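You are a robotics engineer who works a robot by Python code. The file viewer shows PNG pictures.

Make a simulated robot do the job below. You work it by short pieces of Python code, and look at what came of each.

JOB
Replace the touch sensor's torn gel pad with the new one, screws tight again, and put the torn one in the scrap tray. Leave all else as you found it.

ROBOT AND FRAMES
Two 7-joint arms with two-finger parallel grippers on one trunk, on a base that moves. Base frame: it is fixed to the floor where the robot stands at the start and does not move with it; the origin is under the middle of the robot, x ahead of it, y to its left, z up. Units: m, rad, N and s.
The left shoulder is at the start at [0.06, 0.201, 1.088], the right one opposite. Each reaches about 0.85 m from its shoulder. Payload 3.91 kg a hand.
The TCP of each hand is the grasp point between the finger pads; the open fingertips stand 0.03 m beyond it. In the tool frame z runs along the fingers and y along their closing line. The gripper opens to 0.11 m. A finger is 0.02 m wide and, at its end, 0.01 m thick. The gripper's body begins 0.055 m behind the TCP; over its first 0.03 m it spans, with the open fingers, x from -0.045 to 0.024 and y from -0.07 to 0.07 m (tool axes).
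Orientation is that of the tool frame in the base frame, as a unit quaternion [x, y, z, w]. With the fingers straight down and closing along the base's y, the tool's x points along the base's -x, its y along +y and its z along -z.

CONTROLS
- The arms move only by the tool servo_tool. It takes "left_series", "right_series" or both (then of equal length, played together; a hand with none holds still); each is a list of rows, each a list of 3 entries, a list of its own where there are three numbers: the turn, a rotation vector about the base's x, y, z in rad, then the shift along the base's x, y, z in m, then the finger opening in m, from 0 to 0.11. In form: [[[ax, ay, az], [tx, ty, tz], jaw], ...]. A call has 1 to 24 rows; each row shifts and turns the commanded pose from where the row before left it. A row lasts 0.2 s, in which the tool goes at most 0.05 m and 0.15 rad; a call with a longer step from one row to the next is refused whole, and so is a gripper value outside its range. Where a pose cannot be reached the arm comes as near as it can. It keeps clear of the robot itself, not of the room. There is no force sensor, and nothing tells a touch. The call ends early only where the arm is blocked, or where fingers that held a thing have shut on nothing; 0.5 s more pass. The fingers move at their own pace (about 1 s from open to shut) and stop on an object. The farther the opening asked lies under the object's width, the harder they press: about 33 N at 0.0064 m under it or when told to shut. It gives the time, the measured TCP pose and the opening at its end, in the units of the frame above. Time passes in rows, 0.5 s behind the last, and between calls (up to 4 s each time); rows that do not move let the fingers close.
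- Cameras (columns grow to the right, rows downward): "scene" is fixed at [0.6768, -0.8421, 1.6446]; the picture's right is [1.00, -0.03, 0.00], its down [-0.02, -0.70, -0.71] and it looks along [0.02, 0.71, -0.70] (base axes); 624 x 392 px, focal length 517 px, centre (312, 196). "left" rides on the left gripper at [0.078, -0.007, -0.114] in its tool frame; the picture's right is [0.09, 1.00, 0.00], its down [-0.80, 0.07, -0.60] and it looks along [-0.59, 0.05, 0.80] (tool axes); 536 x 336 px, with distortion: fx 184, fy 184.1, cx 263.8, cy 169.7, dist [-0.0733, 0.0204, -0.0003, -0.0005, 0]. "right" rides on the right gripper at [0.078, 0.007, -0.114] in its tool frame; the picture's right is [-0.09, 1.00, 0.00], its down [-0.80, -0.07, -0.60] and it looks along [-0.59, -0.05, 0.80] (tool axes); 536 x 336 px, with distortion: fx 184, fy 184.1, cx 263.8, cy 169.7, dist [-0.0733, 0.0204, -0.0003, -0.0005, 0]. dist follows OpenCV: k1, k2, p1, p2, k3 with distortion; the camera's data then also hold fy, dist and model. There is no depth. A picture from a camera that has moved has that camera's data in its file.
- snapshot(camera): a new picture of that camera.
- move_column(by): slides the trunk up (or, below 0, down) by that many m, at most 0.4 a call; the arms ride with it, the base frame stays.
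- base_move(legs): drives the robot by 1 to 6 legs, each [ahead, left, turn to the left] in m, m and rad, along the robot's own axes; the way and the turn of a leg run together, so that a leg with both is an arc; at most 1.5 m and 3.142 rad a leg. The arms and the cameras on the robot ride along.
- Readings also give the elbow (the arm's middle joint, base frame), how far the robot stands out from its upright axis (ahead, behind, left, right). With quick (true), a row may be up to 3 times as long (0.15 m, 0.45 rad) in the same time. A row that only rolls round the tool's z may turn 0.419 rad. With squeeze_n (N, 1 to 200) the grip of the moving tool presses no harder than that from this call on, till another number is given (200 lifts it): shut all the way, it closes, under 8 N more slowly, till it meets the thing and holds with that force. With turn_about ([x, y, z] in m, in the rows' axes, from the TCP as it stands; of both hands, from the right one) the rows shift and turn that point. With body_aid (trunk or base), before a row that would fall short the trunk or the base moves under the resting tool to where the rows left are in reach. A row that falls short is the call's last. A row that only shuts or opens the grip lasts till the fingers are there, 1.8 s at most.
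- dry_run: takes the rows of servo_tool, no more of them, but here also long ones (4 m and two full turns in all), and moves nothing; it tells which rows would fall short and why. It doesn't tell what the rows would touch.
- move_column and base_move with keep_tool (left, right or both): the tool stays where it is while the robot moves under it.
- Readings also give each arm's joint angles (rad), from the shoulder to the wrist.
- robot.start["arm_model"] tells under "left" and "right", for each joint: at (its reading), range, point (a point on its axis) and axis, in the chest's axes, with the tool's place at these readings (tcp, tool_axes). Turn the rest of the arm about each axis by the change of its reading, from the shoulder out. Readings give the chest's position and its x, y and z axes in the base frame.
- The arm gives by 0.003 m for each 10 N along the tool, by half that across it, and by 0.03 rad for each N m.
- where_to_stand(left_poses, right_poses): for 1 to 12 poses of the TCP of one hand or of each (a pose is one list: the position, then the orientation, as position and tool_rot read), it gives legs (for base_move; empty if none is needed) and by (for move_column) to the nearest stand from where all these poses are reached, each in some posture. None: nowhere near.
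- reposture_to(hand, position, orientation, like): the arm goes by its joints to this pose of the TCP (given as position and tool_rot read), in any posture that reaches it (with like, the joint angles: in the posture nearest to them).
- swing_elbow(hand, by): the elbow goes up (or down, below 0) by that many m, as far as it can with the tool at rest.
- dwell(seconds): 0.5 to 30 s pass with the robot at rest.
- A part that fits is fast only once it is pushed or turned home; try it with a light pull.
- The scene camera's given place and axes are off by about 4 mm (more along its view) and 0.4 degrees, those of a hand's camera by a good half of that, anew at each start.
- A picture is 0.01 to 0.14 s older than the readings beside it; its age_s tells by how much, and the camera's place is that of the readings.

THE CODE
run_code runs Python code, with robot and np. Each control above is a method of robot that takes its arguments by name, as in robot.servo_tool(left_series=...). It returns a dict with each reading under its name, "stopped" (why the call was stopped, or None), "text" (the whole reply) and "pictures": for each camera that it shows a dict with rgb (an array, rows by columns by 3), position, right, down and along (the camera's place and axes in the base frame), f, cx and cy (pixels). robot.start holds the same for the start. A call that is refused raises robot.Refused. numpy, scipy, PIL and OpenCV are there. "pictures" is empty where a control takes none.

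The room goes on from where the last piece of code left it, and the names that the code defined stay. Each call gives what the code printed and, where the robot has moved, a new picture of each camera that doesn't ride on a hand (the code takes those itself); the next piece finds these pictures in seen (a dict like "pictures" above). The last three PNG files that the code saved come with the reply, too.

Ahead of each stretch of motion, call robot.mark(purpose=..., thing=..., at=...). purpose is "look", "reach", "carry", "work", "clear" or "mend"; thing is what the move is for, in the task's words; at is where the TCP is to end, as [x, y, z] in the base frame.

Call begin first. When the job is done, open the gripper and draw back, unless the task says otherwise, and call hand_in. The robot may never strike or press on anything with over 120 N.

Request:
begin()

```text
The code runs in /workdir/runs/start0.
t: 0.0
left_position: [0.4815, 0.1697, 1.1155]
left_tool_rot: [0.0, 1.0, 0.0, -0.001]
left_opening: 0.1099
left_joint angles: [-0.25, 0.419, 0.007, 1.482, -0.351, 1.346, 0.353]
left_elbow: [0.1936, 0.2753, 1.3929]
right_position: [0.3561, -0.2672, 1.0379]
right_tool_rot: [0.0, 1.0, 0.0, -0.001]
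right_opening: 0.1102
right_joint angles: [0.101, 0.098, 0.077, 2.046, -0.421, 1.031, 0.201]
right_elbow: [0.0928, -0.3201, 1.4025]
trunk travel left (down, up): [-0.532, 0.058]
robot x, y, heading: [-0.0005, 0.0006, -0.002]
stands out: [0.529, 0.287, 0.345, 0.386]
chest position: [0.0022, 0.0002, 1.0877]
chest axes: [[1.0, 0.0, -0.0016], [0.0, 1.0, 0.0002], [0.0016, -0.0002, 1.0]]
at 0 s; pictures: scene
```

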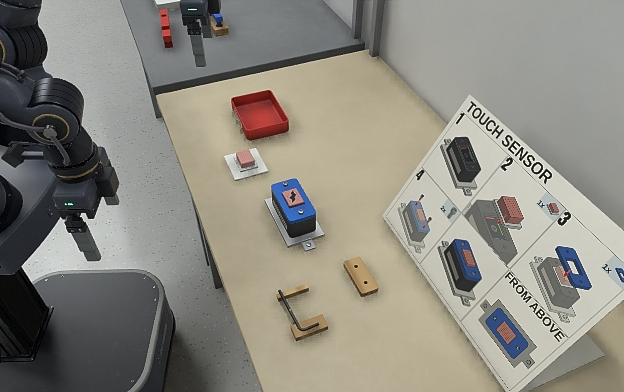

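```python
from PIL import Image
import cv2, json
print(robot.start.keys())
print(robot.start['arm_model'])
def save(p,name,scale=2,crop=None):
    im=Image.fromarray(p['rgb'] if isinstance(p,dict) else p)
    if crop: im=im.crop(crop)
    im=im.resize((int(im.width*scale),int(im.height*scale)),Image.LANCZOS)
    im.save(name)
S0=robot.start['pictures']['scene']
print({k:v for k,v in S0.items() if k!='rgb'})
r=robot.snapshot(camera='left'); L0=r['pictures']['left']
r=robot.snapshot(camera='right'); R0=r['pictures']['right']
print({k:v for k,v in L0.items() if k!='rgb'})
print(r['text'])
save(S0,'s.png',3,(200,70,624,392)); save(L0,'l.png',2.5); save(R0,'r.png',2.5)
```

```text
dict_keys(['stopped', 'text', 't', 'left_position', 'left_tool_rot', 'left_opening', 'left_joint angles', 'left_elbow', 'right_position', 'right_tool_rot', 'right_opening', 'right_joint angles', 'right_elbow', 'trunk travel left (down, up)', 'robot x, y, heading', 'stands out', 'chest position', 'chest axes', 'pictures', 'arm_model'])
{'left': {'at': [-0.24941, 0.41888, 0.0075, 1.48248, -0.35046, 1.346, 0.35343], 'range': [[-2.25147, 2.25147], [-1.46608, 2.05949], [-2.56563, 2.56563], [0.03491, 2.6529], [-2.86234, 2.86234], [-2.00713, 2.00713], [-3.00197, 3.00197]], 'point': [[0.0585, 0.1464, -0.1509], [0.0583, 0.2017, 0.0003], [0.0981, 0.2239, 0.0908], [0.1911, 0.2757, 0.3022], [0.2824, 0.2421, 0.2801], [0.4766, 0.1705, 0.2332], [0.4767, 0.1705, 0.1632]], 'axis': [[-0.0015, 0.3431, 0.9393], [0.2473, 0.9102, -0.3321], [-0.3928, -0.2192, -0.8932], [0.2539, 0.9076, -0.3344], [-0.9151, 0.3374, 0.2208], [0.346, 0.9382, 0.0005], [-0.0022, 0.0003, 1.0]], 'slides': [False, False, False, False, False, False, False], 'tcp': [0.477, 0.1704, 0.0282], 'tool_axes': [[-1.0, -0.0001, -0.0022], [-0.0001, 1.0, -0.0003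], [0.0022, -0.0003, -1.0]]}, 'right': {'at': [0.10053, 0.09721, 0.07714, 2.04553, -0.41975, 1.03079, 0.20001], 'range': [[-2.25147, 2.25147], [-1.46608, 2.05949], [-2.56563, 2.56563], [0.03491, 2.6529], [-2.86234, 2.86234], [-2.00713, 2.00713], [-3.00197, 3.00197]], 'point': [[0.0585, -0.146, -0.1508], [0.0583, -0.2012, 0.0004], [0.0679, -0.2367, 0.0949], [0.0904, -0.3195, 0.3153], [0.1745, -0.3025, 0.2642], [0.3531, -0.2664, 0.1555], [0.3532, -0.2664, 0.0855]], 'axis': [[0.0015, 0.3427, -0.9395], [0.0999, 0.9347, 0.3411], [0.0951, -0.3502, 0.9318], [0.0232, 0.9366, 0.3496], [0.8418, 0.1704, -0.5123], [-0.1986, 0.9801, -0.0004], [0.0022, 0.0, -1.0]], 'slides': [False, False, False, False, False, False, False], 'tcp': [0.3535, -0.2664, -0.0495], 'tool_axes': [[-1.0, 0.0, -0.0022], [0.0, 1.0, 0.0], [0.0022, 0.0, -1.0]]}}
{'position': array([ 0.6768, -0.8421,  1.6446]), 'right': array([ 0.9995, -0.032 ,  0.    ]), 'down': array([-0.0225, -0.703 , -0.7108]), 'along': array([ 0.0228,  0.7104, -0.7034]), 'f': 516.6, 'cx': 312.0, 'cy': 196.0, 'age_s': 0.086}
{'position': array([0.4031, 0.1626, 1.2275]), 'right': array([-8.840e-02,  9.961e-01,  9.000e-04]), 'down': array([0.8007, 0.0705, 0.595 ]), 'along': array([ 0.5926,  0.0533, -0.8037]), 'f': 184.0, 'cx': 263.8, 'cy': 169.7, 'fy': 184.1, 'dist': array([-0.0733,  0.0204, -0.0003, -0.0005,  0.    ]), 'model': 'radial', 'age_s': 0.111}
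taken
at 0 s; pictures: s.png, l.png, r.png
```

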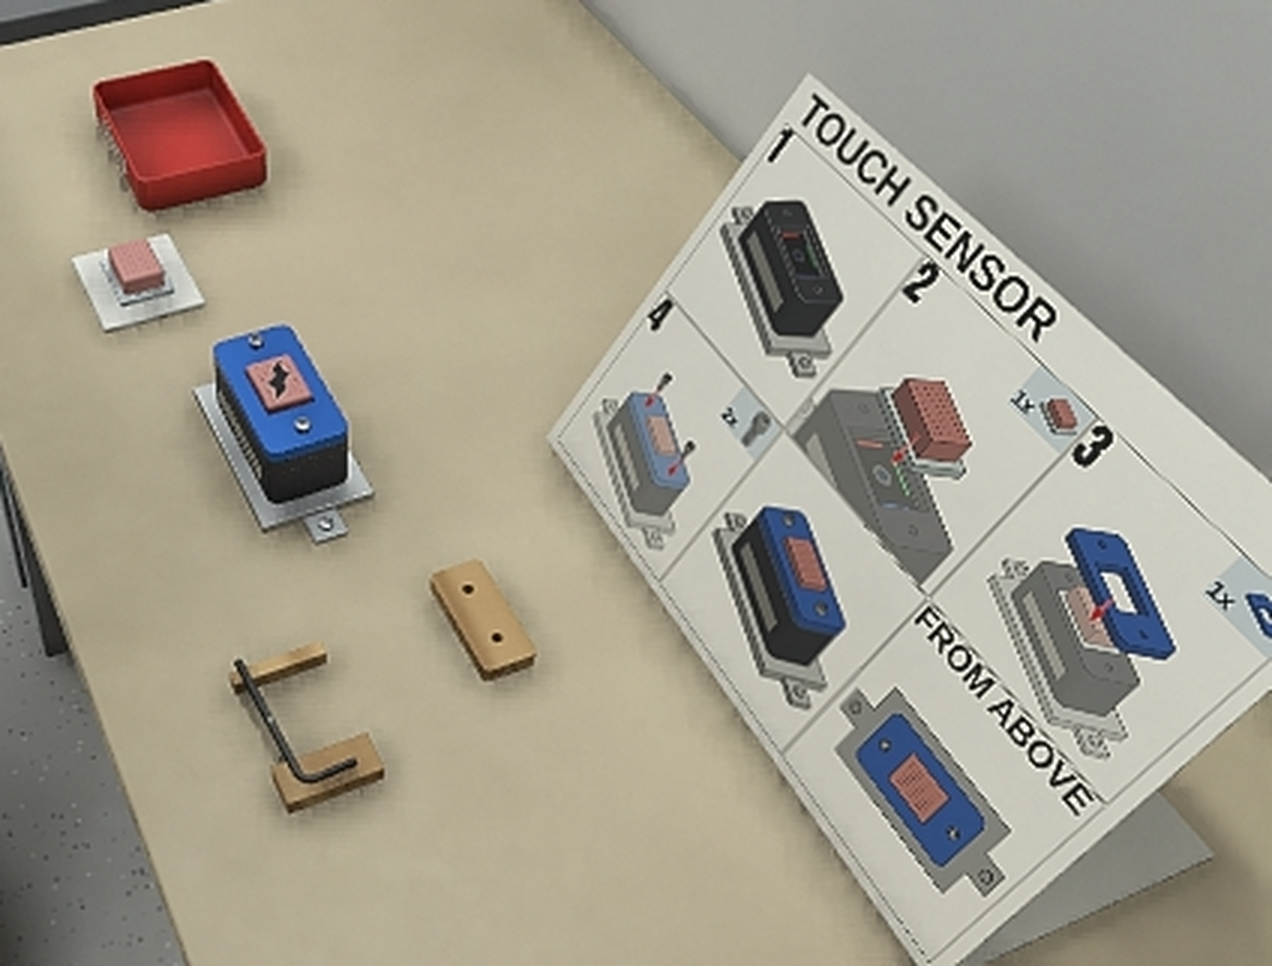

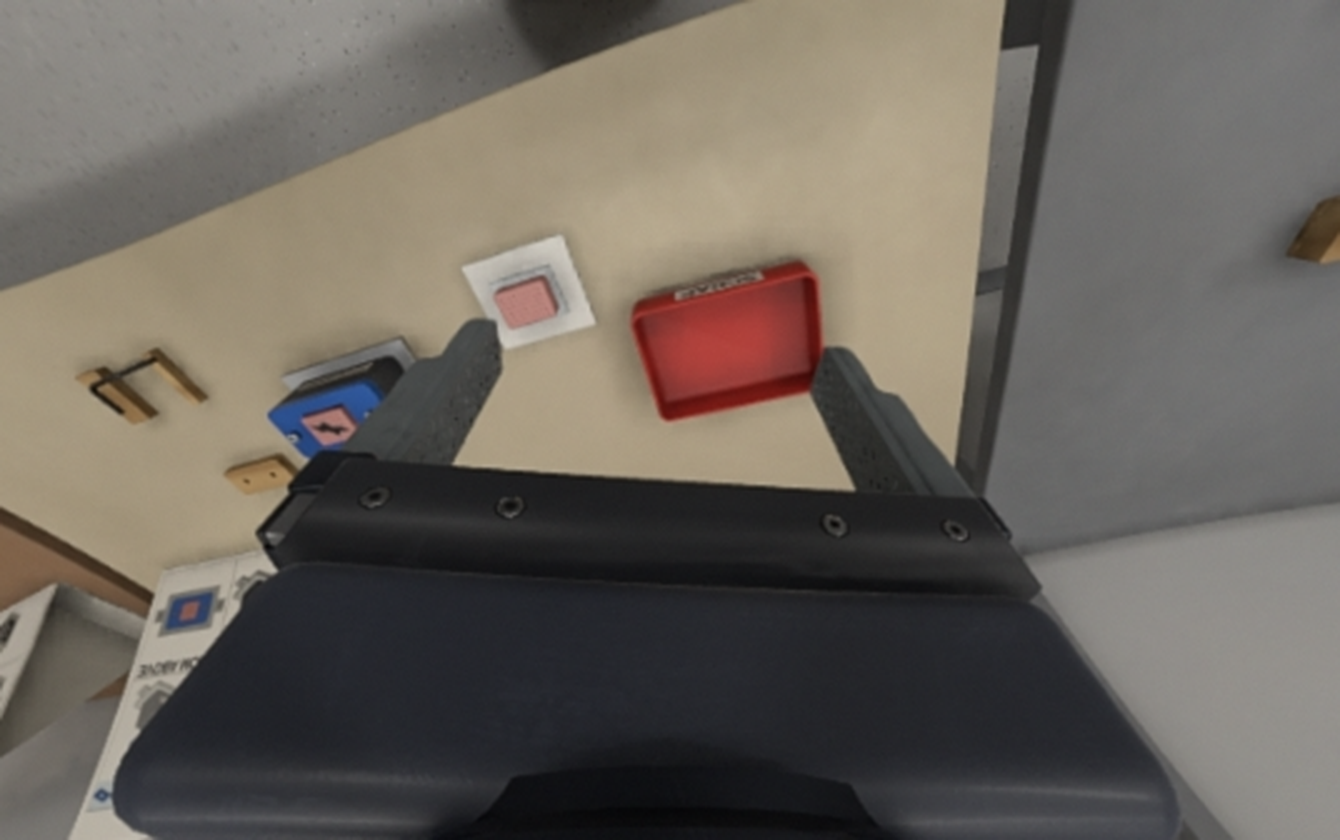

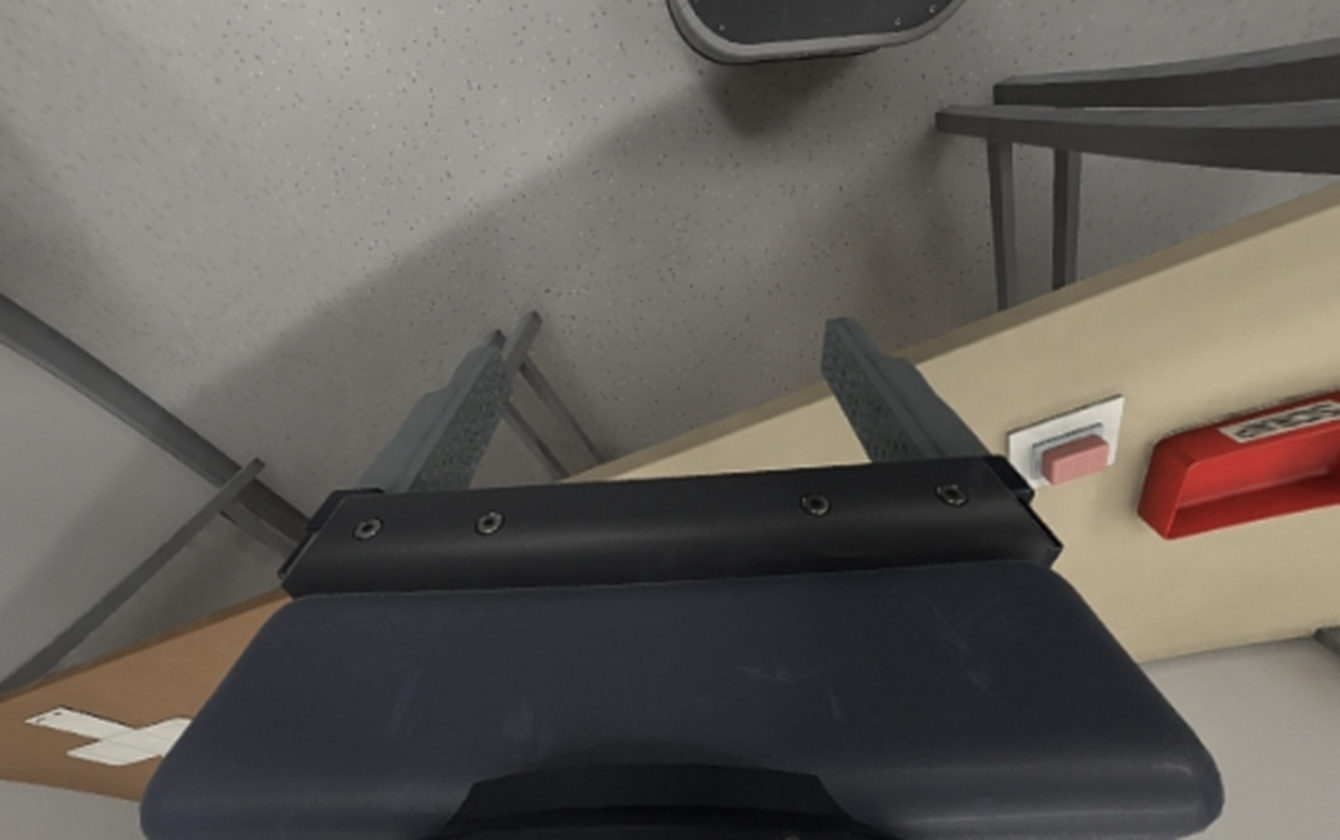

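```python
def snap(cam,n=1):
    ps=[robot.snapshot(camera=cam)['pictures'][cam] for i in range(n)]
    p=dict(ps[-1]); 
    p['rgb']=np.clip(np.mean([q['rgb'].astype(float) for q in ps],0)+.5,0,255).astype(np.uint8)
    return p
a=snap('scene');b=snap('scene')
print(np.abs(a['rgb'].astype(int)-b['rgb']).mean())
S0=snap('scene',6)
save(S0,'a.png',5,(380,90,624,392)); save(S0,'b.png',10,(250,165,340,260)); save(S0,'c.png',9,(265,245,395,350))
```

```text
0.8405135291296005
at 0 s; pictures: a.png, b.png, c.png
```

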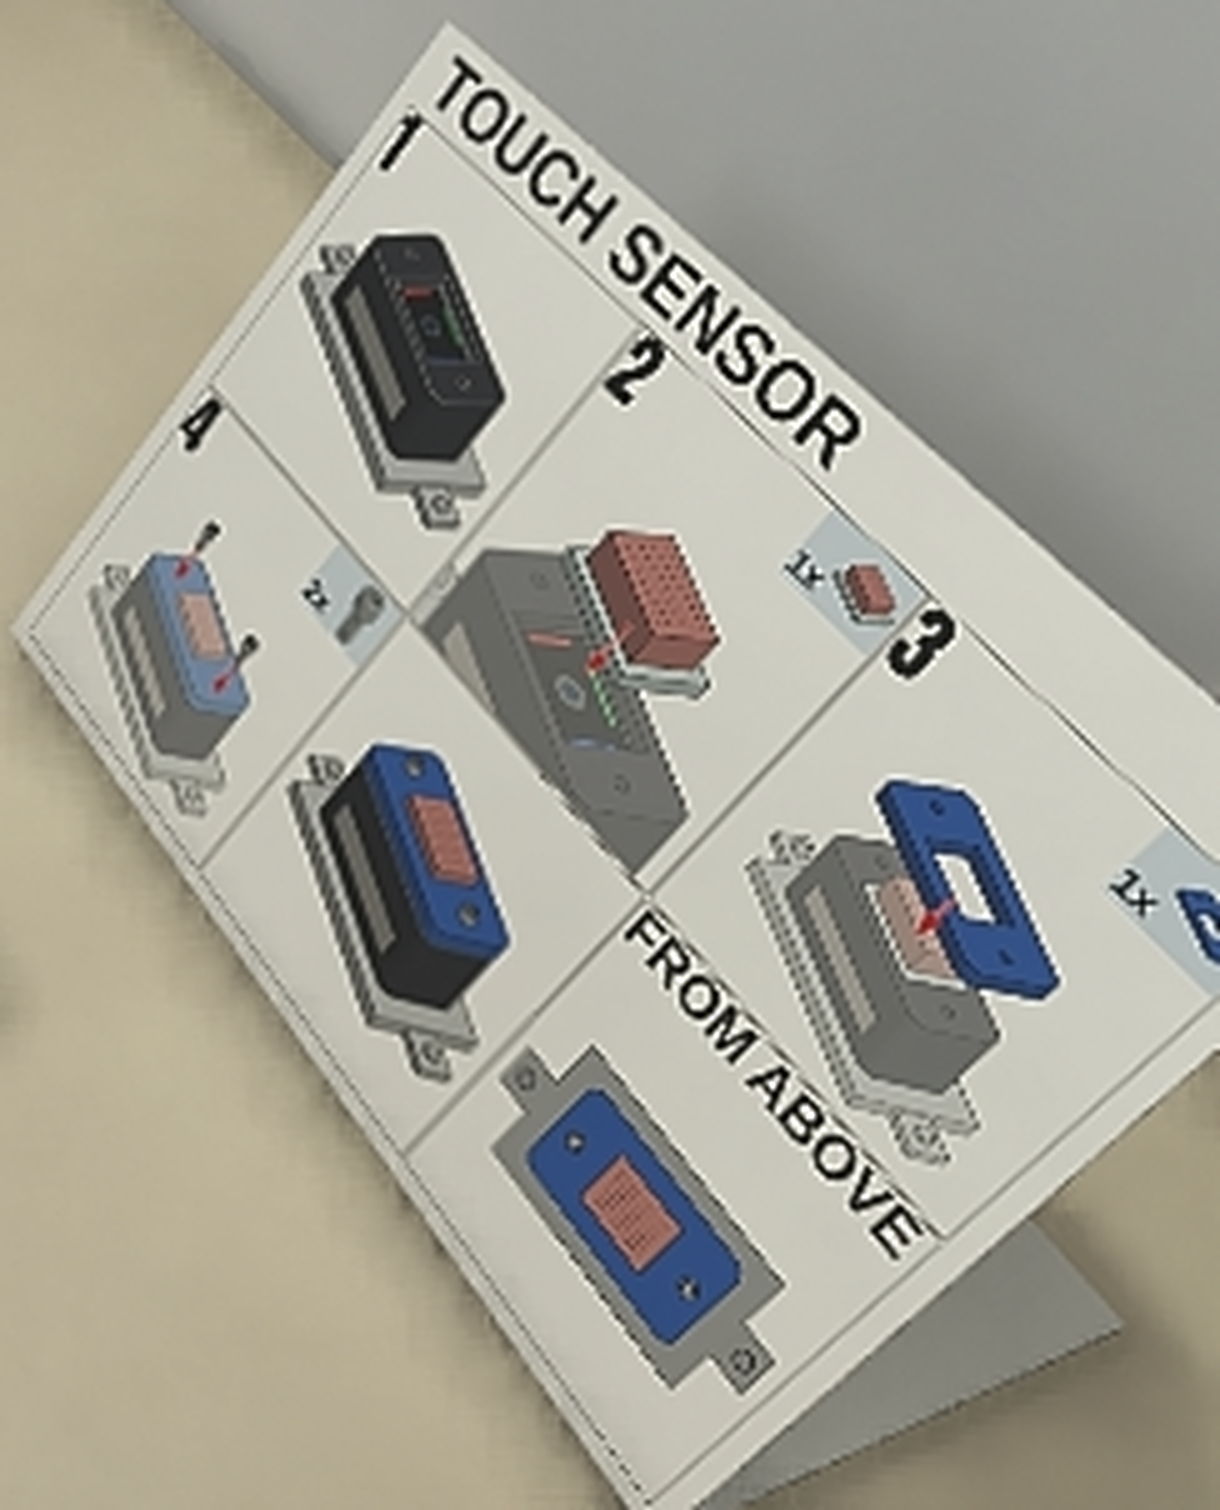

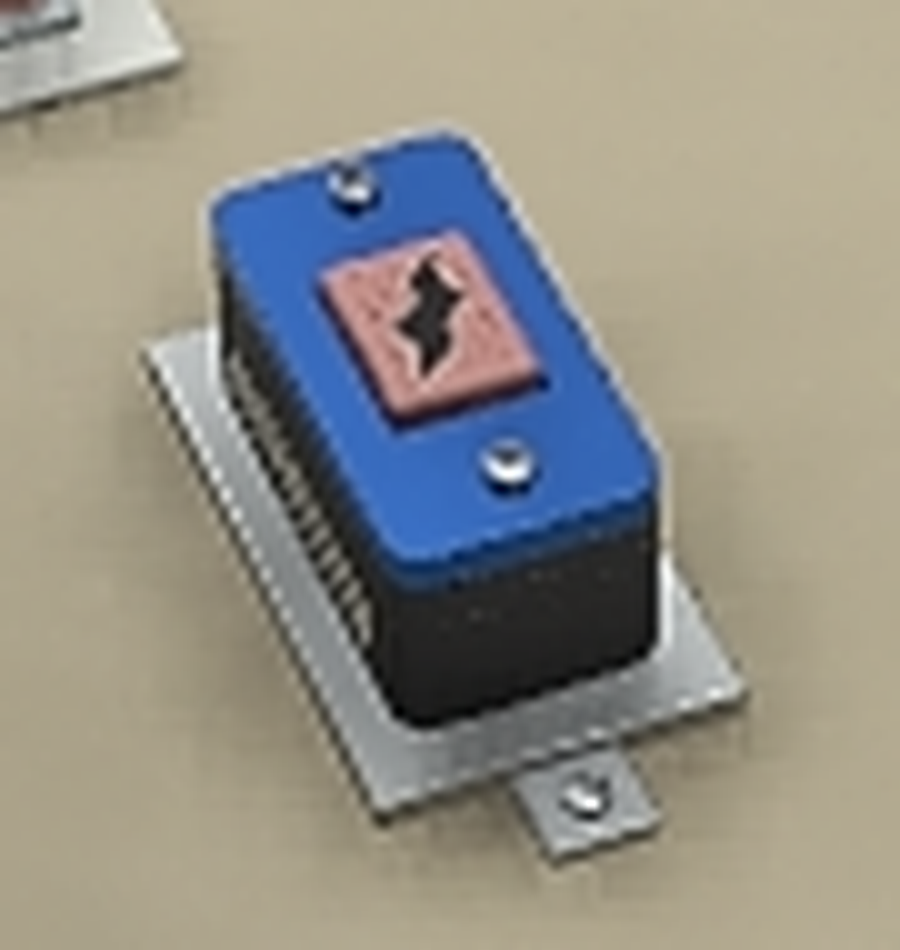

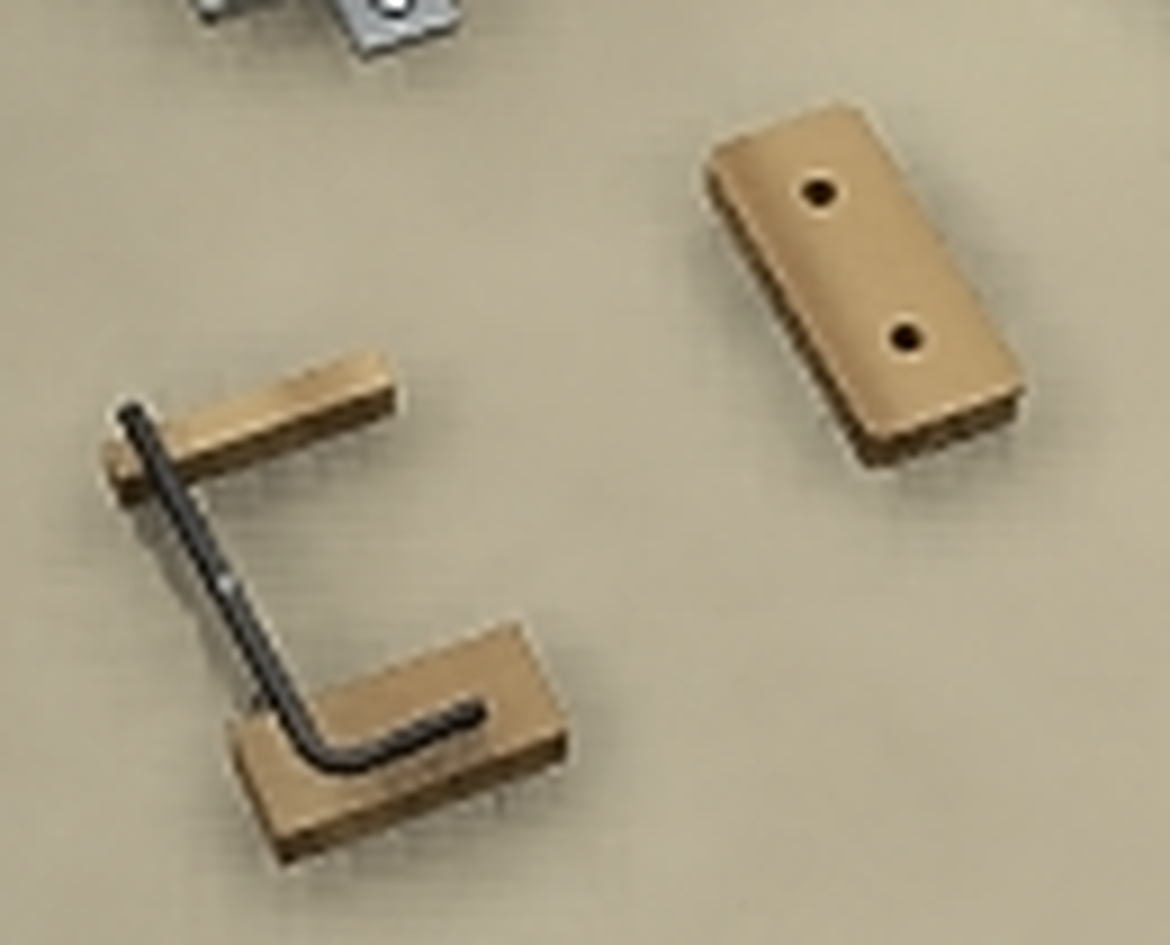

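```python
from scipy.spatial.transform import Rotation as Rot
from scipy.optimize import least_squares
def camR(p):
    M=np.array([p['right'],p['down'],p['along']],float).T
    U,_,V=np.linalg.svd(M); return U@V
def Kd(p):
    K=np.array([[p['f'],0,p['cx']],[0,p.get('fy',p['f']),p['cy']],[0,0,1.]]); return K,np.array(p.get('dist',np.zeros(5)),float)
def ray(p,uv):
    K,d=Kd(p)
    x=cv2.undistortPointsIter(np.array([[uv]],float),K,d,None,None,(3,100,1e-10))[0,0] if hasattr(cv2,'undistortPointsIter') else cv2.undistortPoints(np.array([[uv]],float),K,d,criteria=(3,100,1e-10))[0,0]
    v=camR(p)@np.array([x[0],x[1],1]); return np.array(p['position'],float),v/np.linalg.norm(v)
def proj(p,X):
    X=np.atleast_2d(np.array(X,float)); K,d=Kd(p)
    c=(X-p['position'])@camR(p)
    x=c[:,0]/c[:,2]; y=c[:,1]/c[:,2]; r2=x*x+y*y
    k=1+d[0]*r2+d[1]*r2**2+d[4]*r2**3
    xd=x*k+2*d[2]*x*y+d[3]*(r2+2*x*x); yd=y*k+d[2]*(r2+2*y*y)+2*d[3]*x*y
    return np.c_[K[0,0]*xd+K[0,2],K[1,1]*yd+K[1,2]]
def onz(p,uv,z):
    o,v=ray(p,uv); return o+v*(z-o[2])/v[2]
def tri(obs):
    A=np.zeros((3,3));b=np.zeros(3)
    for p,uv in obs:
        o,v=ray(p,uv); M=np.eye(3)-np.outer(v,v); A+=M;b+=M@o
    X=np.linalg.solve(A,b)
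    return X,[np.round(proj(p,X)[0]-uv,2) for p,uv in obs]
from PIL import ImageDraw
def zoom(p,name,crop,scale,pts=None,lines=None,grid=10,gamma=1):
    rgb=p['rgb']
    if gamma!=1: rgb=(255*(rgb/255.)**gamma).astype(np.uint8)
    im=Image.fromarray(rgb).crop(crop); im=im.resize((im.width*scale,im.height*scale),Image.BICUBIC)
    d=ImageDraw.Draw(im)
    T=lambda q:((q[0]-crop[0]+.5)*scale,(q[1]-crop[1]+.5)*scale)
    if grid:
        for x in range((crop[0]//grid+1)*grid,crop[2],grid):
            X=T((x,0))[0]; d.line([(X,0),(X,8)],fill=(255,255,0)); d.text((X+2,8),str(x),fill=(255,255,0))
        for y in range((crop[1]//grid+1)*grid,crop[3],grid):
            Y=T((0,y))[1]; d.line([(0,Y),(8,Y)],fill=(255,255,0)); d.text((10,Y-5),str(y),fill=(255,255,0))
    if pts is not None:
        for q in pts:
            X,Y=T(q); d.line([(X-4,Y),(X+4,Y)],fill=(0,255,0)); d.line([(X,Y-4),(X,Y+4)],fill=(0,255,0))
    if lines is not None:
        for l in lines: d.line([T(q) for q in l],fill=(0,255,0))
    if name: im.save(name)
    return im
def unz(crop,scale,X,Y): return np.array([X/scale+crop[0]-.5,Y/scale+crop[1]-.5])
np.set_printoptions(precision=4,suppress=True,linewidth=160)
L0=snap('left',6);R0=snap('right',6)
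zoom(L0,'a.png',(20,120,180,210),8); zoom(L0,'b.png',(175,85,345,175),8); zoom(S0,'c.png',(210,80,310,190),9)
```

```text
at 0 s; pictures: a.png, b.png, c.png
```

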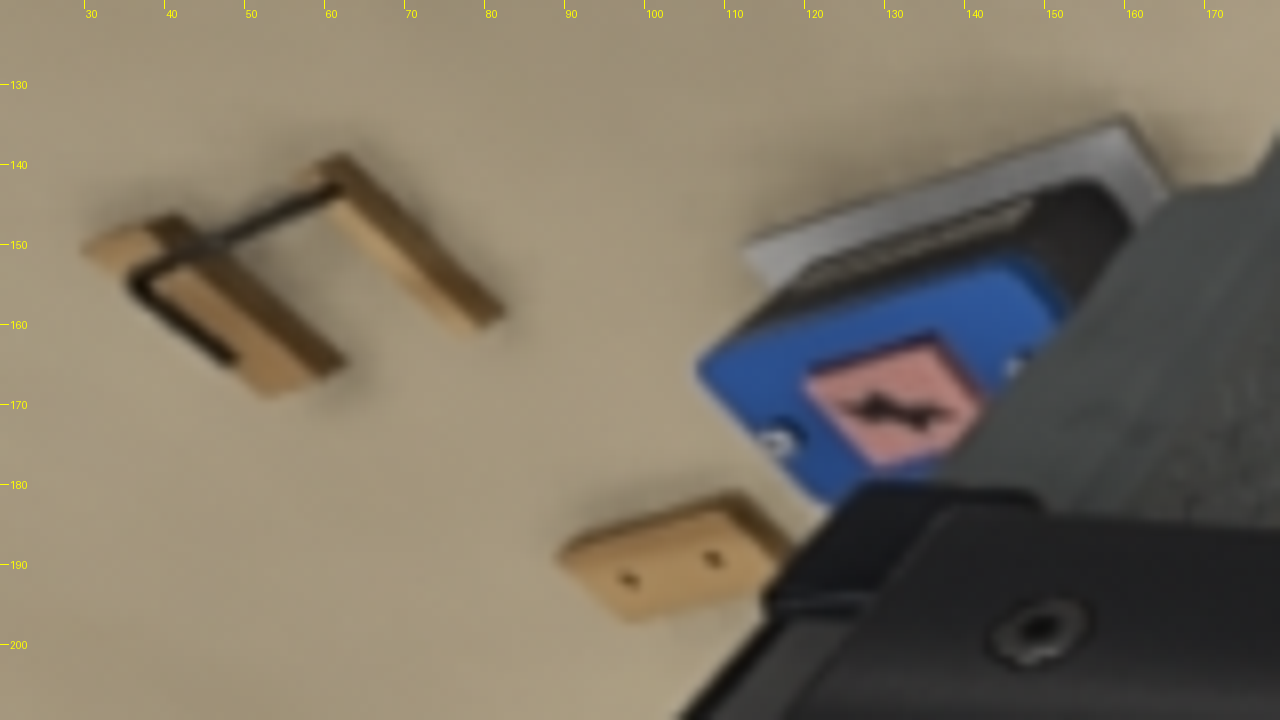

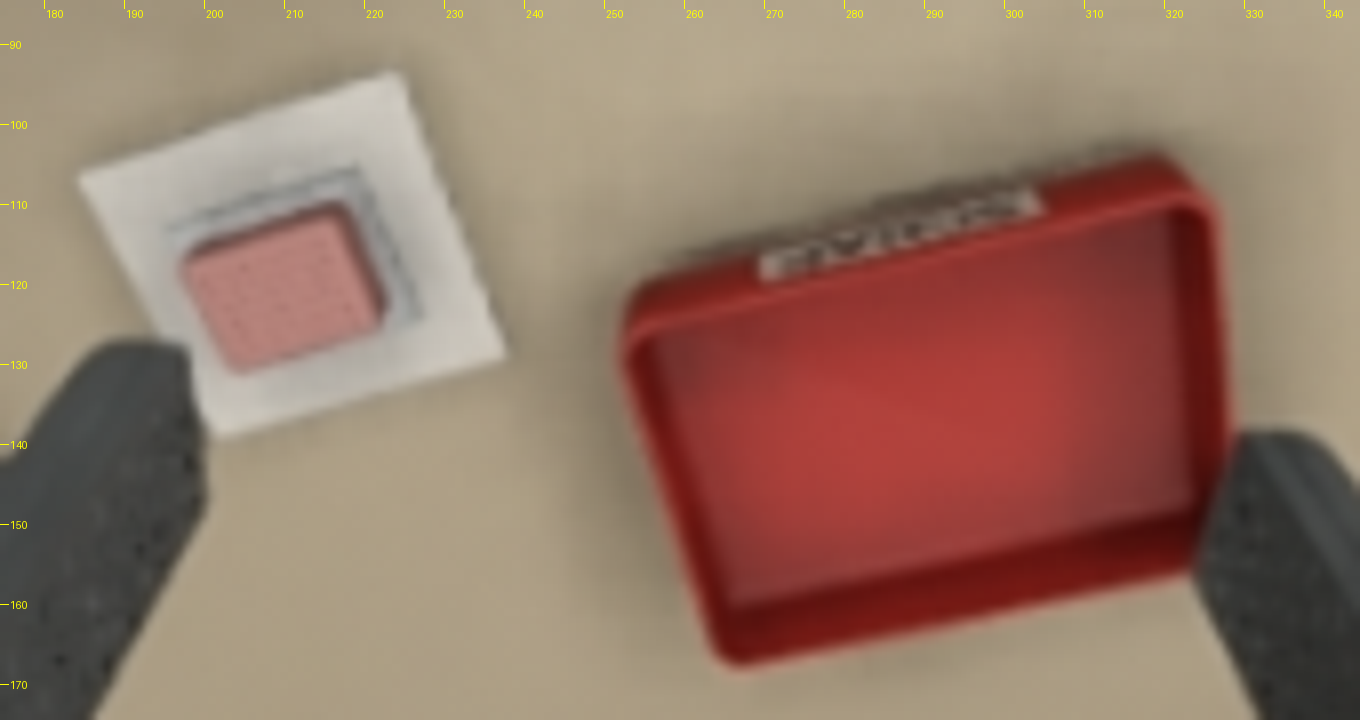

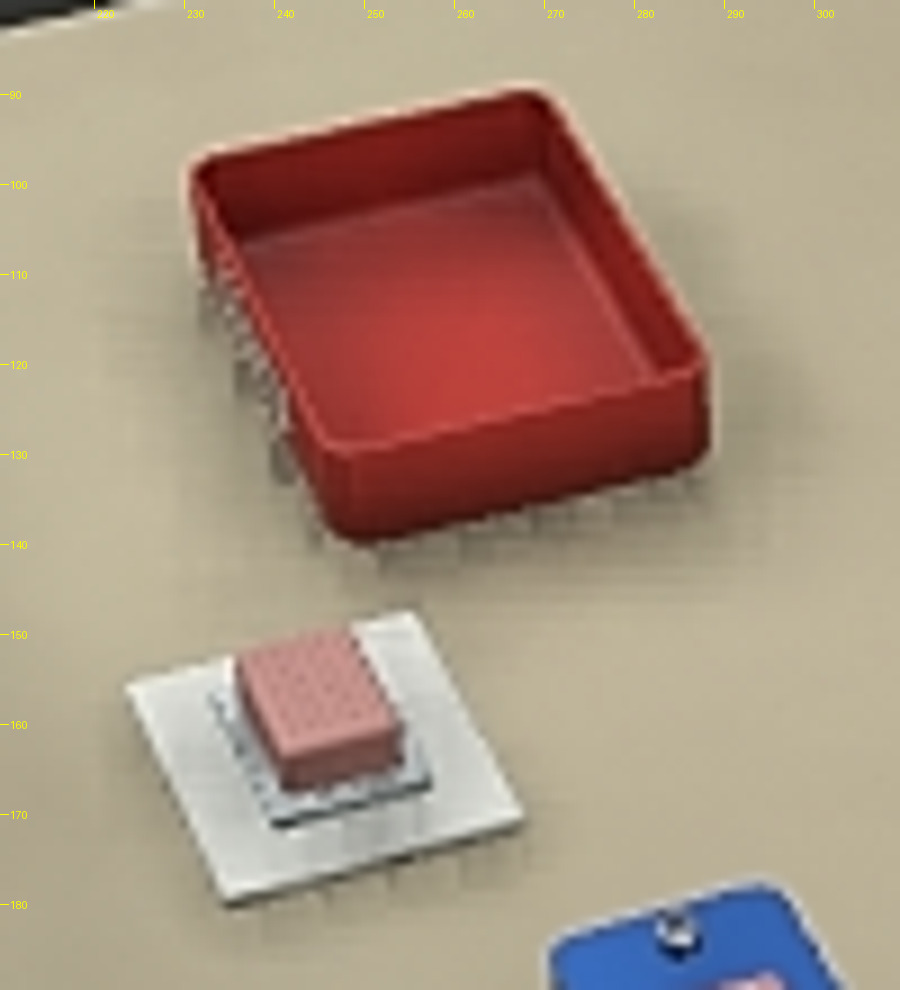

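```python
la=lambda X,Y:unz((20,120),8,X,Y); lb=lambda X,Y:unz((175,85),8,X,Y); sc=lambda X,Y:unz((210,80),9,X,Y)
sb=lambda X,Y:unz((250,165),10,X,Y); sk=lambda X,Y:unz((265,245),9,X,Y)
M={'card -x-y':(sc(225,902),lb(77,177)),'card -x+y':(sc(124,686),lb(399,70)),'card +x+y':(sc(412,610),lb(507,357)),'card +x-y':(sc(525,818),lb(213,441)),
'hole +y':(sk(819,192),la(713,559)),'hole -y':(sk(906,338),la(629,580)),
'screw -y':(sb(508,457),la(776,441)),'screw +y':(sb(352,177),la(1019,367)),
'pad -x-y':(sb(398,408),la(803,381)),'pad -x+y':(sb(322,272),la(930,345)),'pad +x-y':(sb(541,368),la(877,467)),
'plate -x-y':(sb(376,812),la(743,246)),'plate -x+y':(sb(140,342),la(1122,120)),
'key long':(sk(127,408),la(343,189)),'key short':(sk(485,711),la(236,362)),
'new -x-y':(sc(280,757),lb(180,265)),'new +x-y':(sc(401,727),lb(236,378)),
'rest2 +x+y':(sk(518,622),la(318,378)),'rest2 -x-y':(sk(280,838),la(82,250)),'rest2 +x-y':(sk(570,727),la(270,400)),
}
for k,(s,l) in M.items():
    X,e=tri([(S0,s),(L0,l)]); print(k,X,e)
```

```text
card -x-y [0.5312 0.0116 0.8566] [array([ 0.33, -0.14]), array([-0.16, -0.39])]
card -x+y [0.4987 0.0947 0.8574] [array([ 0.28, -0.11]), array([-0.12, -0.37])]
card +x+y [0.5719 0.1219 0.8584] [array([-0.02,  0.01]), array([0.01, 0.02])]
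card +x-y [0.6044 0.0392 0.8575] [array([ 0.03, -0.02]), array([-0.02, -0.04])]
hole +y [ 0.7789 -0.2421  0.8622] [array([ 0.22, -0.16]), array([-0.08, -0.16])]
hole -y [ 0.7934 -0.2795  0.8615] [array([ 0.24, -0.17]), array([-0.09, -0.17])]
screw -y [ 0.6762 -0.1445  0.9155] [array([-0.08,  0.05]), array([0.04, 0.08])]
screw +y [ 0.6445 -0.065   0.9161] [array([-0.47,  0.31]), array([0.24, 0.51])]
pad -x-y [ 0.6547 -0.1293  0.9144] [array([-0.05,  0.03]), array([0.02, 0.05])]
pad -x+y [ 0.6396 -0.0895  0.9138] [array([ 0.07, -0.04]), array([-0.03, -0.07])]
pad +x-y [ 0.6835 -0.1189  0.9144] [array([ 0.11, -0.07]), array([-0.05, -0.11])]
plate -x-y [ 0.6496 -0.1833  0.8562] [array([ 0.49, -0.26]), array([-0.23, -0.42])]
plate -x+y [ 0.598  -0.0528  0.8585] [array([ 0.14, -0.07]), array([-0.07, -0.14])]
key long [ 0.6348 -0.2924  0.863 ] [array([ 0.64, -0.28]), array([-0.38, -0.5 ])]
key short [ 0.7038 -0.3647  0.8632] [array([ 0.39, -0.2 ]), array([-0.2 , -0.27])]
new -x-y [0.5446 0.0425 0.8771] [array([ 0.25, -0.12]), array([-0.12, -0.31])]
new +x-y [0.5743 0.0534 0.8768] [array([ 0.26, -0.15]), array([-0.12, -0.31])]
rest2 +x+y [ 0.7105 -0.3442  0.8611] [array([ 0.07, -0.04]), array([-0.03, -0.05])]
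rest2 -x-y [ 0.665  -0.3888  0.8607] [array([ 0.83, -0.37]), array([-0.52, -0.57])]
rest2 +x-y [ 0.7205 -0.3668  0.8606] [array([ 0.67, -0.37]), array([-0.33, -0.45])]
at 0 s; pictures: none, as the robot has not moved
```

```python
e1=onz(S0,(262,391),.85);e2=onz(S0,(157,96),.85);print(e1,e2,np.degrees(np.arctan2(-(e2-e1)[0],(e2-e1)[1])))
TH=np.radians(21.5); C0=np.array([0.660,-0.105,0]); RT=Rot.from_euler('z',TH).as_matrix()
W=lambda q:C0+np.array(q,float)@RT.T
Tb=lambda X:(np.array(X,float)-C0)@RT
print('edge',Tb(e1),Tb(e2))
for k,(s,l) in M.items(): print(k,Tb(tri([(S0,s),(L0,l)])[0]))
for k,s,l in [('tray-x-y',sc(335,448),lb(630,338)),('tray-x+y',sc(195,165),lb(1205,203)),('tray+x-y',sc(705,365),lb(722,665))]:
    X,e=tri([(S0,s),(L0,l)]);print(k,Tb(X),e)
print('guide foot',Tb(onz(S0,(383,216),.85)),Tb(onz(S0,(505,391),.85)))
o,v=ray(S0,(470,94)); o=Tb(o); v=v@RT; vv=Tb(onz(S0,(383,216),.85))[1]; print('guide top',o+v*(vv-o[1])/v[1])
print('rest2 bottom',Tb(tri([(S0,sk(518,648)),(L0,la(348,364))])[0]))
AM=robot.start['arm_model']
def fk(h,q):
    m=AM[h]; T=np.eye(4); pts=[]
    for i in range(7):
        a=np.array(m['axis'][i]);a/=np.linalg.norm(a);p=np.array(m['point'][i])
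        pts.append(T[:3,:3]@p+T[:3,3])
        R=Rot.from_rotvec(a*(q[i]-m['at'][i])).as_matrix(); A=np.eye(4);A[:3,:3]=R;A[:3,3]=p-R@p; T=T@A
    Rt=Rot.from_matrix(np.array(m['tool_axes']).T).as_matrix()
    return T[:3,:3]@np.array(m['tcp'])+T[:3,3],T[:3,:3]@Rt,np.array(pts)
def ik(h,p,R,q0):
    lo,hi=np.array(AM[h]['range']).T
    def f(q):
        a,b,_=fk(h,q); return np.r_[(a-p)*10,Rot.from_matrix(b@R.T).as_rotvec()*3,(q-q0)*np.array([1,1,1,1,.5,.5,.1])*.01]
    s=least_squares(f,np.clip(q0,lo+1e-3,hi-1e-3),bounds=(lo,hi)); return s.x,np.abs(s.fun[:6]).max()
DOWN=np.diag([-1.,1,-1])
rx=lambda d:Rot.from_euler('x',d,degrees=True).as_matrix(); ry=lambda d:Rot.from_euler('y',d,degrees=True).as_matrix(); rz=lambda d:Rot.from_euler('z',d,degrees=True).as_matrix()
for st in [(-.47,.08),(-.45,.10)]:
    ch=np.array([st[0],st[1],1.088]); print(st)
    for h,n,p,R in [('right','key',(-.08,-.195,.885),ry(30)@rz(90)@DOWN),('right','hole',(.06,-.21,.895),DOWN),('right','tray',(.03,.31,.89),DOWN),('right','tray90',(.03,.31,.89),rz(90)@DOWN),('right','new',(-.037,.2,.895),rz(90)@DOWN),('right','sensor',(0,0,.935),rz(90)@DOWN),
       ('right','ho',(-.06,0.02,1.05),rx(70)@DOWN),('left','ho',(-.09,0.06,1.05),rx(-50)@DOWN),
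       ('left','sA',(.033,-.043,.97),DOWN),('left','sB',(.033,.043,.97),DOWN),('left','sA2',(0,-.076,.97),rz(-90)@DOWN)]:
        q,e=ik(h,np.array(p)-ch,R,np.array(AM[h]['at'])); print(h,n,q,round(e,3))
```

```text
[ 0.6094 -0.4756  0.85  ] [0.2938 0.3602 0.85  ] 20.686876350929634
edge [-0.1829 -0.3263  0.85  ] [-0.1703  0.5671  0.85  ]
card -x-y [-0.0771  0.1557  0.8566]
card -x+y [-0.0769  0.2449  0.8574]
card +x+y [0.0012 0.2434 0.8584]
card +x-y [0.0011 0.1545 0.8575]
hole +y [ 0.0604 -0.1712  0.8622]
hole -y [ 0.0602 -0.2113  0.8615]
screw -y [ 0.0006 -0.0426  0.9155]
screw +y [0.0002 0.0429 0.9161]
pad -x-y [-0.0138 -0.0207  0.9144]
pad -x+y [-0.0133  0.0219  0.9138]
pad +x-y [ 0.0168 -0.0215  0.9144]
plate -x-y [-0.0384 -0.069   0.8562]
plate -x+y [-0.0386  0.0713  0.8585]
key long [-0.0921 -0.1652  0.863 ]
key short [-0.0544 -0.2577  0.8632]
new -x-y [-0.0533  0.1795  0.8771]
new +x-y [-0.0216  0.1788  0.8768]
rest2 +x+y [-0.0407 -0.2411  0.8611]
rest2 -x-y [-0.0993 -0.2658  0.8607]
rest2 +x-y [-0.0397 -0.2658  0.8606]
tray-x-y [-0.0053  0.2819  0.8867] [array([-0.16,  0.1 ]), array([0.07, 0.23])]
tray-x+y [-0.0009  0.422   0.8884] [array([-0.08,  0.05]), array([0.03, 0.12])]
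tray+x-y [0.0976 0.2759 0.8871] [array([-0.41,  0.42]), array([0.22, 0.58])]
guide foot [ 0.177  -0.0688  0.85  ] [ 0.1703 -0.4786  0.85  ]
guide top [ 0.3293 -0.0688  1.1122]
rest2 bottom [-0.0399 -0.2408  0.8515]
(-0.47, 0.08)
right key [ 0.1859  0.7879  0.0102  1.6512 -0.4227  1.2309 -1.4016] 0.0
right hole [ 0.179   0.7824  0.018   1.4808 -0.4727  0.8773  0.139 ] 0.0
right tray [-0.6831  1.5041  0.2003  0.6376 -0.4802  1.2848  0.9246] 0.0
right tray90 [-0.6823  1.5042  0.203   0.6376 -0.483   1.2852 -0.6454] 0.0
right new [-0.5176  1.1194  0.2628  1.418  -0.6367  0.96   -0.4479] 0.0
right sensor [-0.1738  0.7658  0.1888  1.6884 -0.5992  0.9098 -0.8276] 0.0
right ho [ 0.2007  0.5118  0.1162  1.9816  0.9889  1.0484 -0.7918] 0.0
left ho [-0.2112  0.4254  0.0827  2.0389  0.79    0.6843 -0.3413] 0.0
left sA [-0.5838  1.1121  0.1235  1.0817 -0.415   1.2055  0.8508] 0.0
left sB [-0.4593  0.9424  0.1     1.3282 -0.431   1.099   0.7676] 0.0
left sA2 [-0.6481  1.1209  0.1536  1.1118 -0.4267  1.1944 -0.6236] 0.0
(-0.45, 0.1)
right key [ 0.2221  0.7421 -0.0115  1.7162 -0.4409  1.1948 -1.4364] 0.0
right hole [ 0.215   0.7327  0.0006  1.5498 -0.4675  0.84    0.0976] 0.0
right tray [-0.651   1.3949  0.225   0.874  -0.5243  1.181   0.995 ] 0.0
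right tray90 [-0.6497  1.3952  0.2282  0.874  -0.5277  1.1817 -0.5745] 0.0
right new [-0.495   1.0593  0.272   1.5468 -0.6686  0.907  -0.3998] 0.0
right sensor [-0.1418  0.7028  0.1849  1.7871 -0.611   0.8682 -0.8307] 0.0
right ho [ 0.2332  0.4583  0.0781  2.0403  0.9704  1.0929 -0.8313] 0.0
left ho [-0.2511  0.4179  0.1215  2.09    0.831   0.611  -0.3293] 0.0
left sA [-0.6237  1.1157  0.1393  1.1031 -0.4202  1.1969  0.9086] 0.0
left sB [-0.4982  0.9401  0.1195  1.3644 -0.4407  1.0855  0.8347] 0.0
left sA2 [-0.6898  1.1313  0.1687  1.119  -0.4296  1.1918 -0.5688] 0.0
at 0 s; pictures: none, as the robot has not moved
```

```python
d=W((-.46,.085,0))[:2]; h=TH/2
al=Rot.from_euler('z',-h).as_matrix()[:2,:2]@d*h/np.sin(h)
robot.mark(purpose='reach',thing='hex key',at=list(W((-.104,-.182,1.038))))
r=robot.base_move(legs=[[float(al[0]),float(al[1]),float(TH)]])
print(d,r['text']); last=r
R1=snap('right',6);L1=snap('left',6)
save(R1,'a.png',2.5);save(L1,'b.png',2.5)
```

```text
[ 0.2009 -0.1945] t: 2.0
left_position: [0.5828, 0.1408, 1.1144]
left_tool_rot: [-0.19, 0.982, 0.0, -0.001]
left_opening: 0.1099
left_joint angles: [-0.25, 0.417, 0.007, 1.484, -0.351, 1.346, 0.354]
left_elbow: [0.2802, 0.1314, 1.3935]
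right_position: [0.6311, -0.3108, 1.0375]
right_tool_rot: [-0.19, 0.982, 0.0, -0.001]
right_opening: 0.1102
right_joint angles: [0.099, 0.094, 0.077, 2.046, -0.419, 1.033, 0.199]
right_elbow: [0.408, -0.4582, 1.4027]
trunk travel left (down, up): [-0.532, 0.058]
robot x, y, heading: [0.2005, -0.1978, 0.379]
stands out: [0.528, 0.287, 0.345, 0.385]
chest position: [0.203, -0.1967, 1.0867]
chest axes: [[0.9284, 0.3715, -0.0012], [-0.3715, 0.9284, -0.0002], [0.0011, 0.0006, 1.0]]
at 2 s; pictures: scene, a.png, b.png
```

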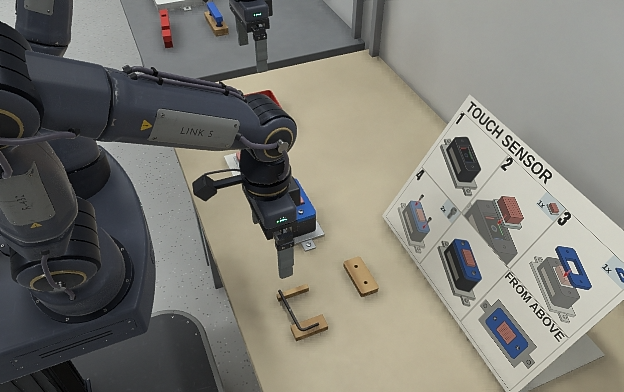

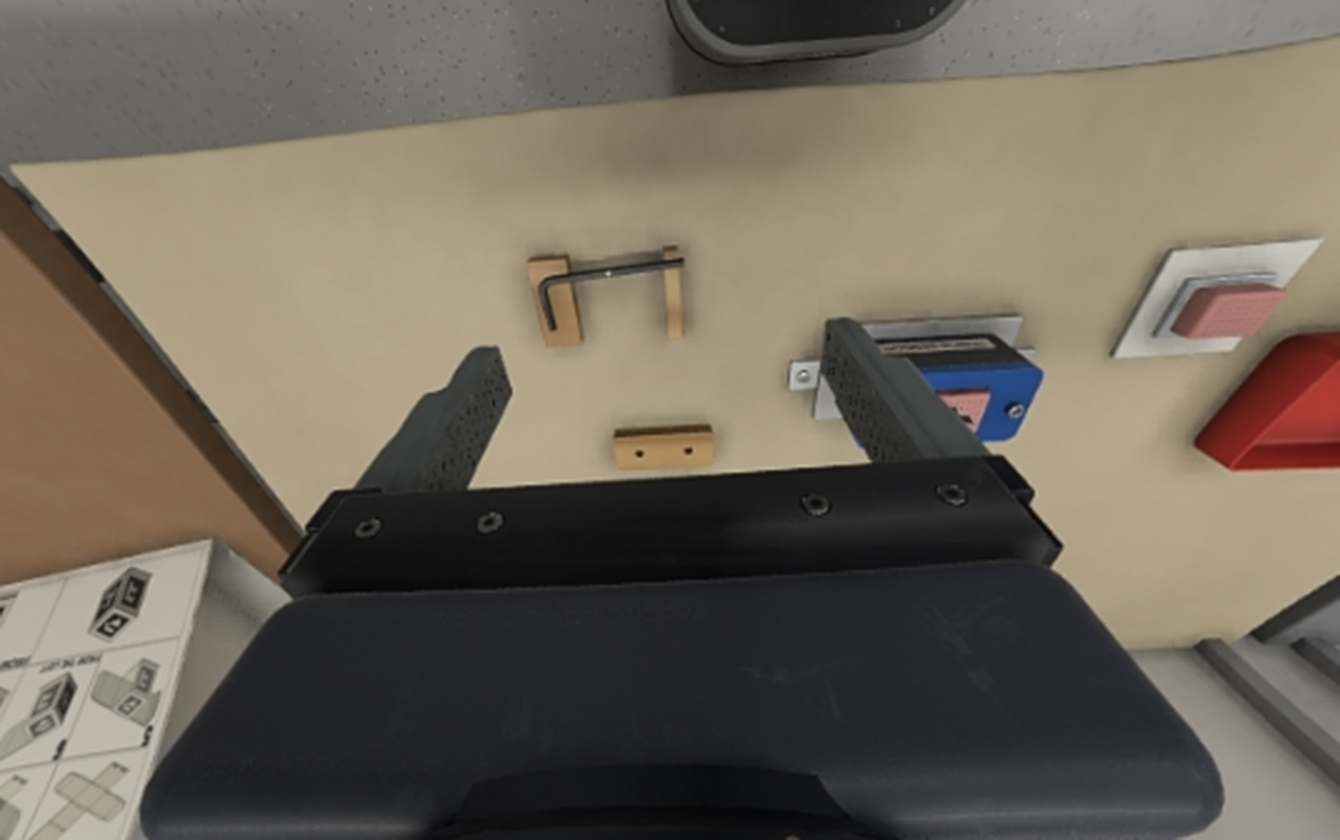

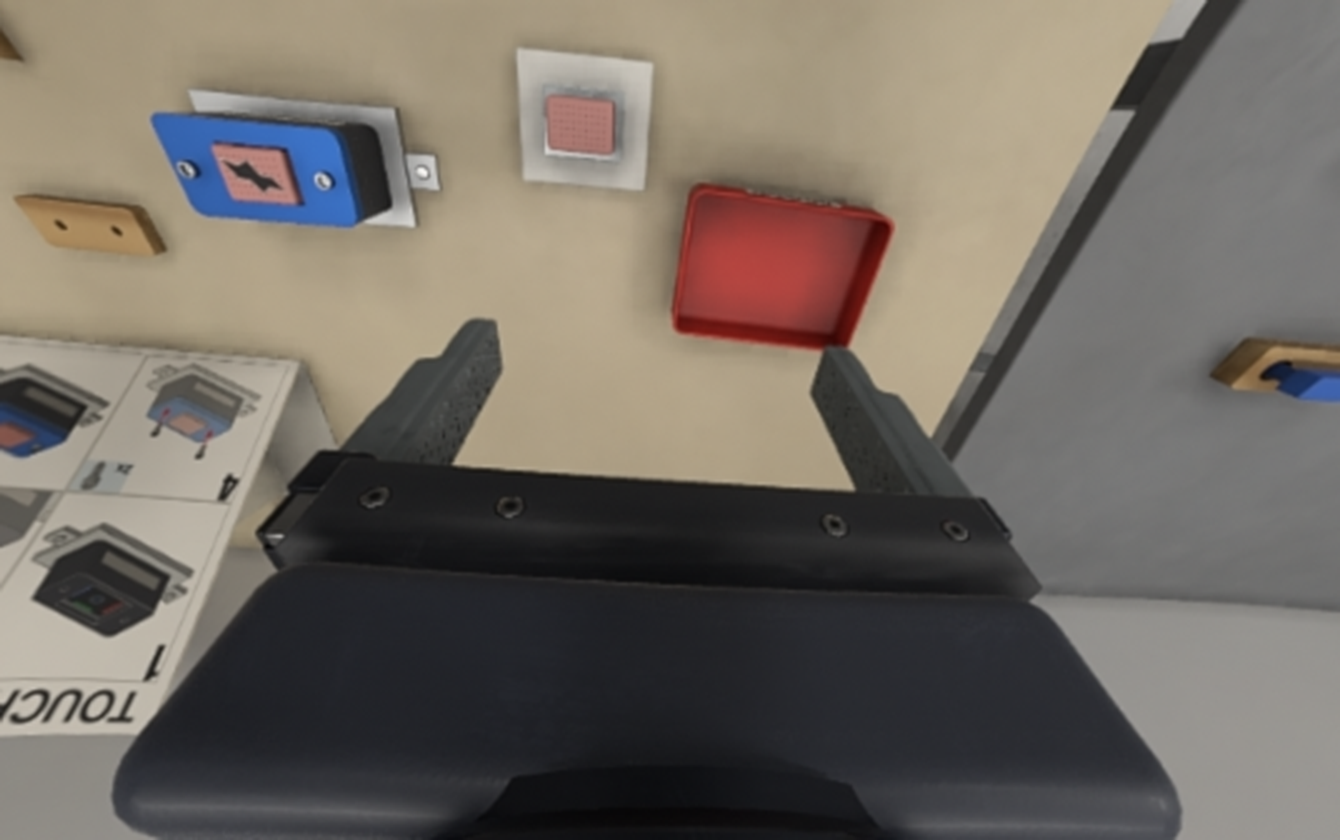

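```python
print({k:v for k,v in last.items() if k not in('text','pictures')})
print({k:v for k,v in R1.items() if k!='rgb'})
print({k:v for k,v in R0.items() if k!='rgb'})
for p,r,h in [(L0,robot.start,'left'),(L1,last,'left'),(R0,robot.start,'right'),(R1,last,'right')]:
    Rt=Rot.from_quat(r[h+'_tool_rot']).as_matrix()
    print(h,(p['position']-np.array(r[h+'_position']))@Rt,(Rt.T@camR(p)).T.ravel())
zoom(R1,'a.png',(200,90,300,195),10); zoom(L1,'b.png',(0,10,180,110),8); zoom(R1,'c.png',(310,85,536,195),6)
```

```text
{'stopped': None, 't': 2.0, 'left_position': [0.5828, 0.1408, 1.1144], 'left_tool_rot': [-0.19, 0.982, 0.0, -0.001], 'left_opening': 0.1099, 'left_joint angles': [-0.25, 0.417, 0.007, 1.484, -0.351, 1.346, 0.354], 'left_elbow': [0.2802, 0.1314, 1.3935], 'right_position': [0.6311, -0.3108, 1.0375], 'right_tool_rot': [-0.19, 0.982, 0.0, -0.001], 'right_opening': 0.1102, 'right_joint angles': [0.099, 0.094, 0.077, 2.046, -0.419, 1.033, 0.199], 'right_elbow': [0.408, -0.4582, 1.4027], 'trunk travel left (down, up)': [-0.532, 0.058], 'robot x, y, heading': [0.2005, -0.1978, 0.379], 'stands out': [0.528, 0.287, 0.345, 0.385], 'chest position': [0.203, -0.1967, 1.0867], 'chest axes': [[0.9284, 0.3715, -0.0012], [-0.3715, 0.9284, -0.0002], [0.0011, 0.0006, 1.0]]}
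{'position': array([ 0.5562, -0.3332,  1.1535]), 'right': array([-0.2887,  0.9575,  0.0005]), 'down': array([0.7708, 0.2321, 0.5933]), 'along': array([ 0.5679,  0.1716, -0.805 ]), 'f': 184.0, 'cx': 263.8, 'cy': 169.7, 'fy': 184.1, 'dist': array([-0.0733,  0.0204, -0.0003, -0.0005,  0.    ]), 'model': 'radial', 'age_s': 0.081}
{'position': array([ 0.2786, -0.26  ,  1.1527]), 'right': array([ 0.0877,  0.9961, -0.0002]), 'down': array([ 0.8013, -0.0704,  0.5941]), 'along': array([ 0.5917, -0.0523, -0.8044]), 'f': 184.0, 'cx': 263.8, 'cy': 169.7, 'fy': 184.1, 'dist': array([-0.0733,  0.0204, -0.0003, -0.0005,  0.    ]), 'model': 'radial', 'age_s': 0.095}
left [ 0.0786 -0.0071 -0.1118] [ 0.0884  0.9961 -0.0007 -0.7994  0.0705 -0.5966 -0.5942  0.0533  0.8025]
left [ 0.0773 -0.008  -0.1144] [ 0.0869  0.9962  0.0011 -0.7998  0.0705 -0.5961 -0.5939  0.0509  0.8029]
right [ 0.0777  0.0072 -0.1146] [-0.0877  0.9961  0.0001 -0.8001 -0.0704 -0.5957 -0.5934 -0.0523  0.8032]
right [ 0.0781  0.0072 -0.1158] [-0.0893  0.996  -0.0003 -0.8006 -0.0719 -0.5949 -0.5925 -0.0529  0.8038]
at 2 s; pictures: a.png, b.png, c.png
```

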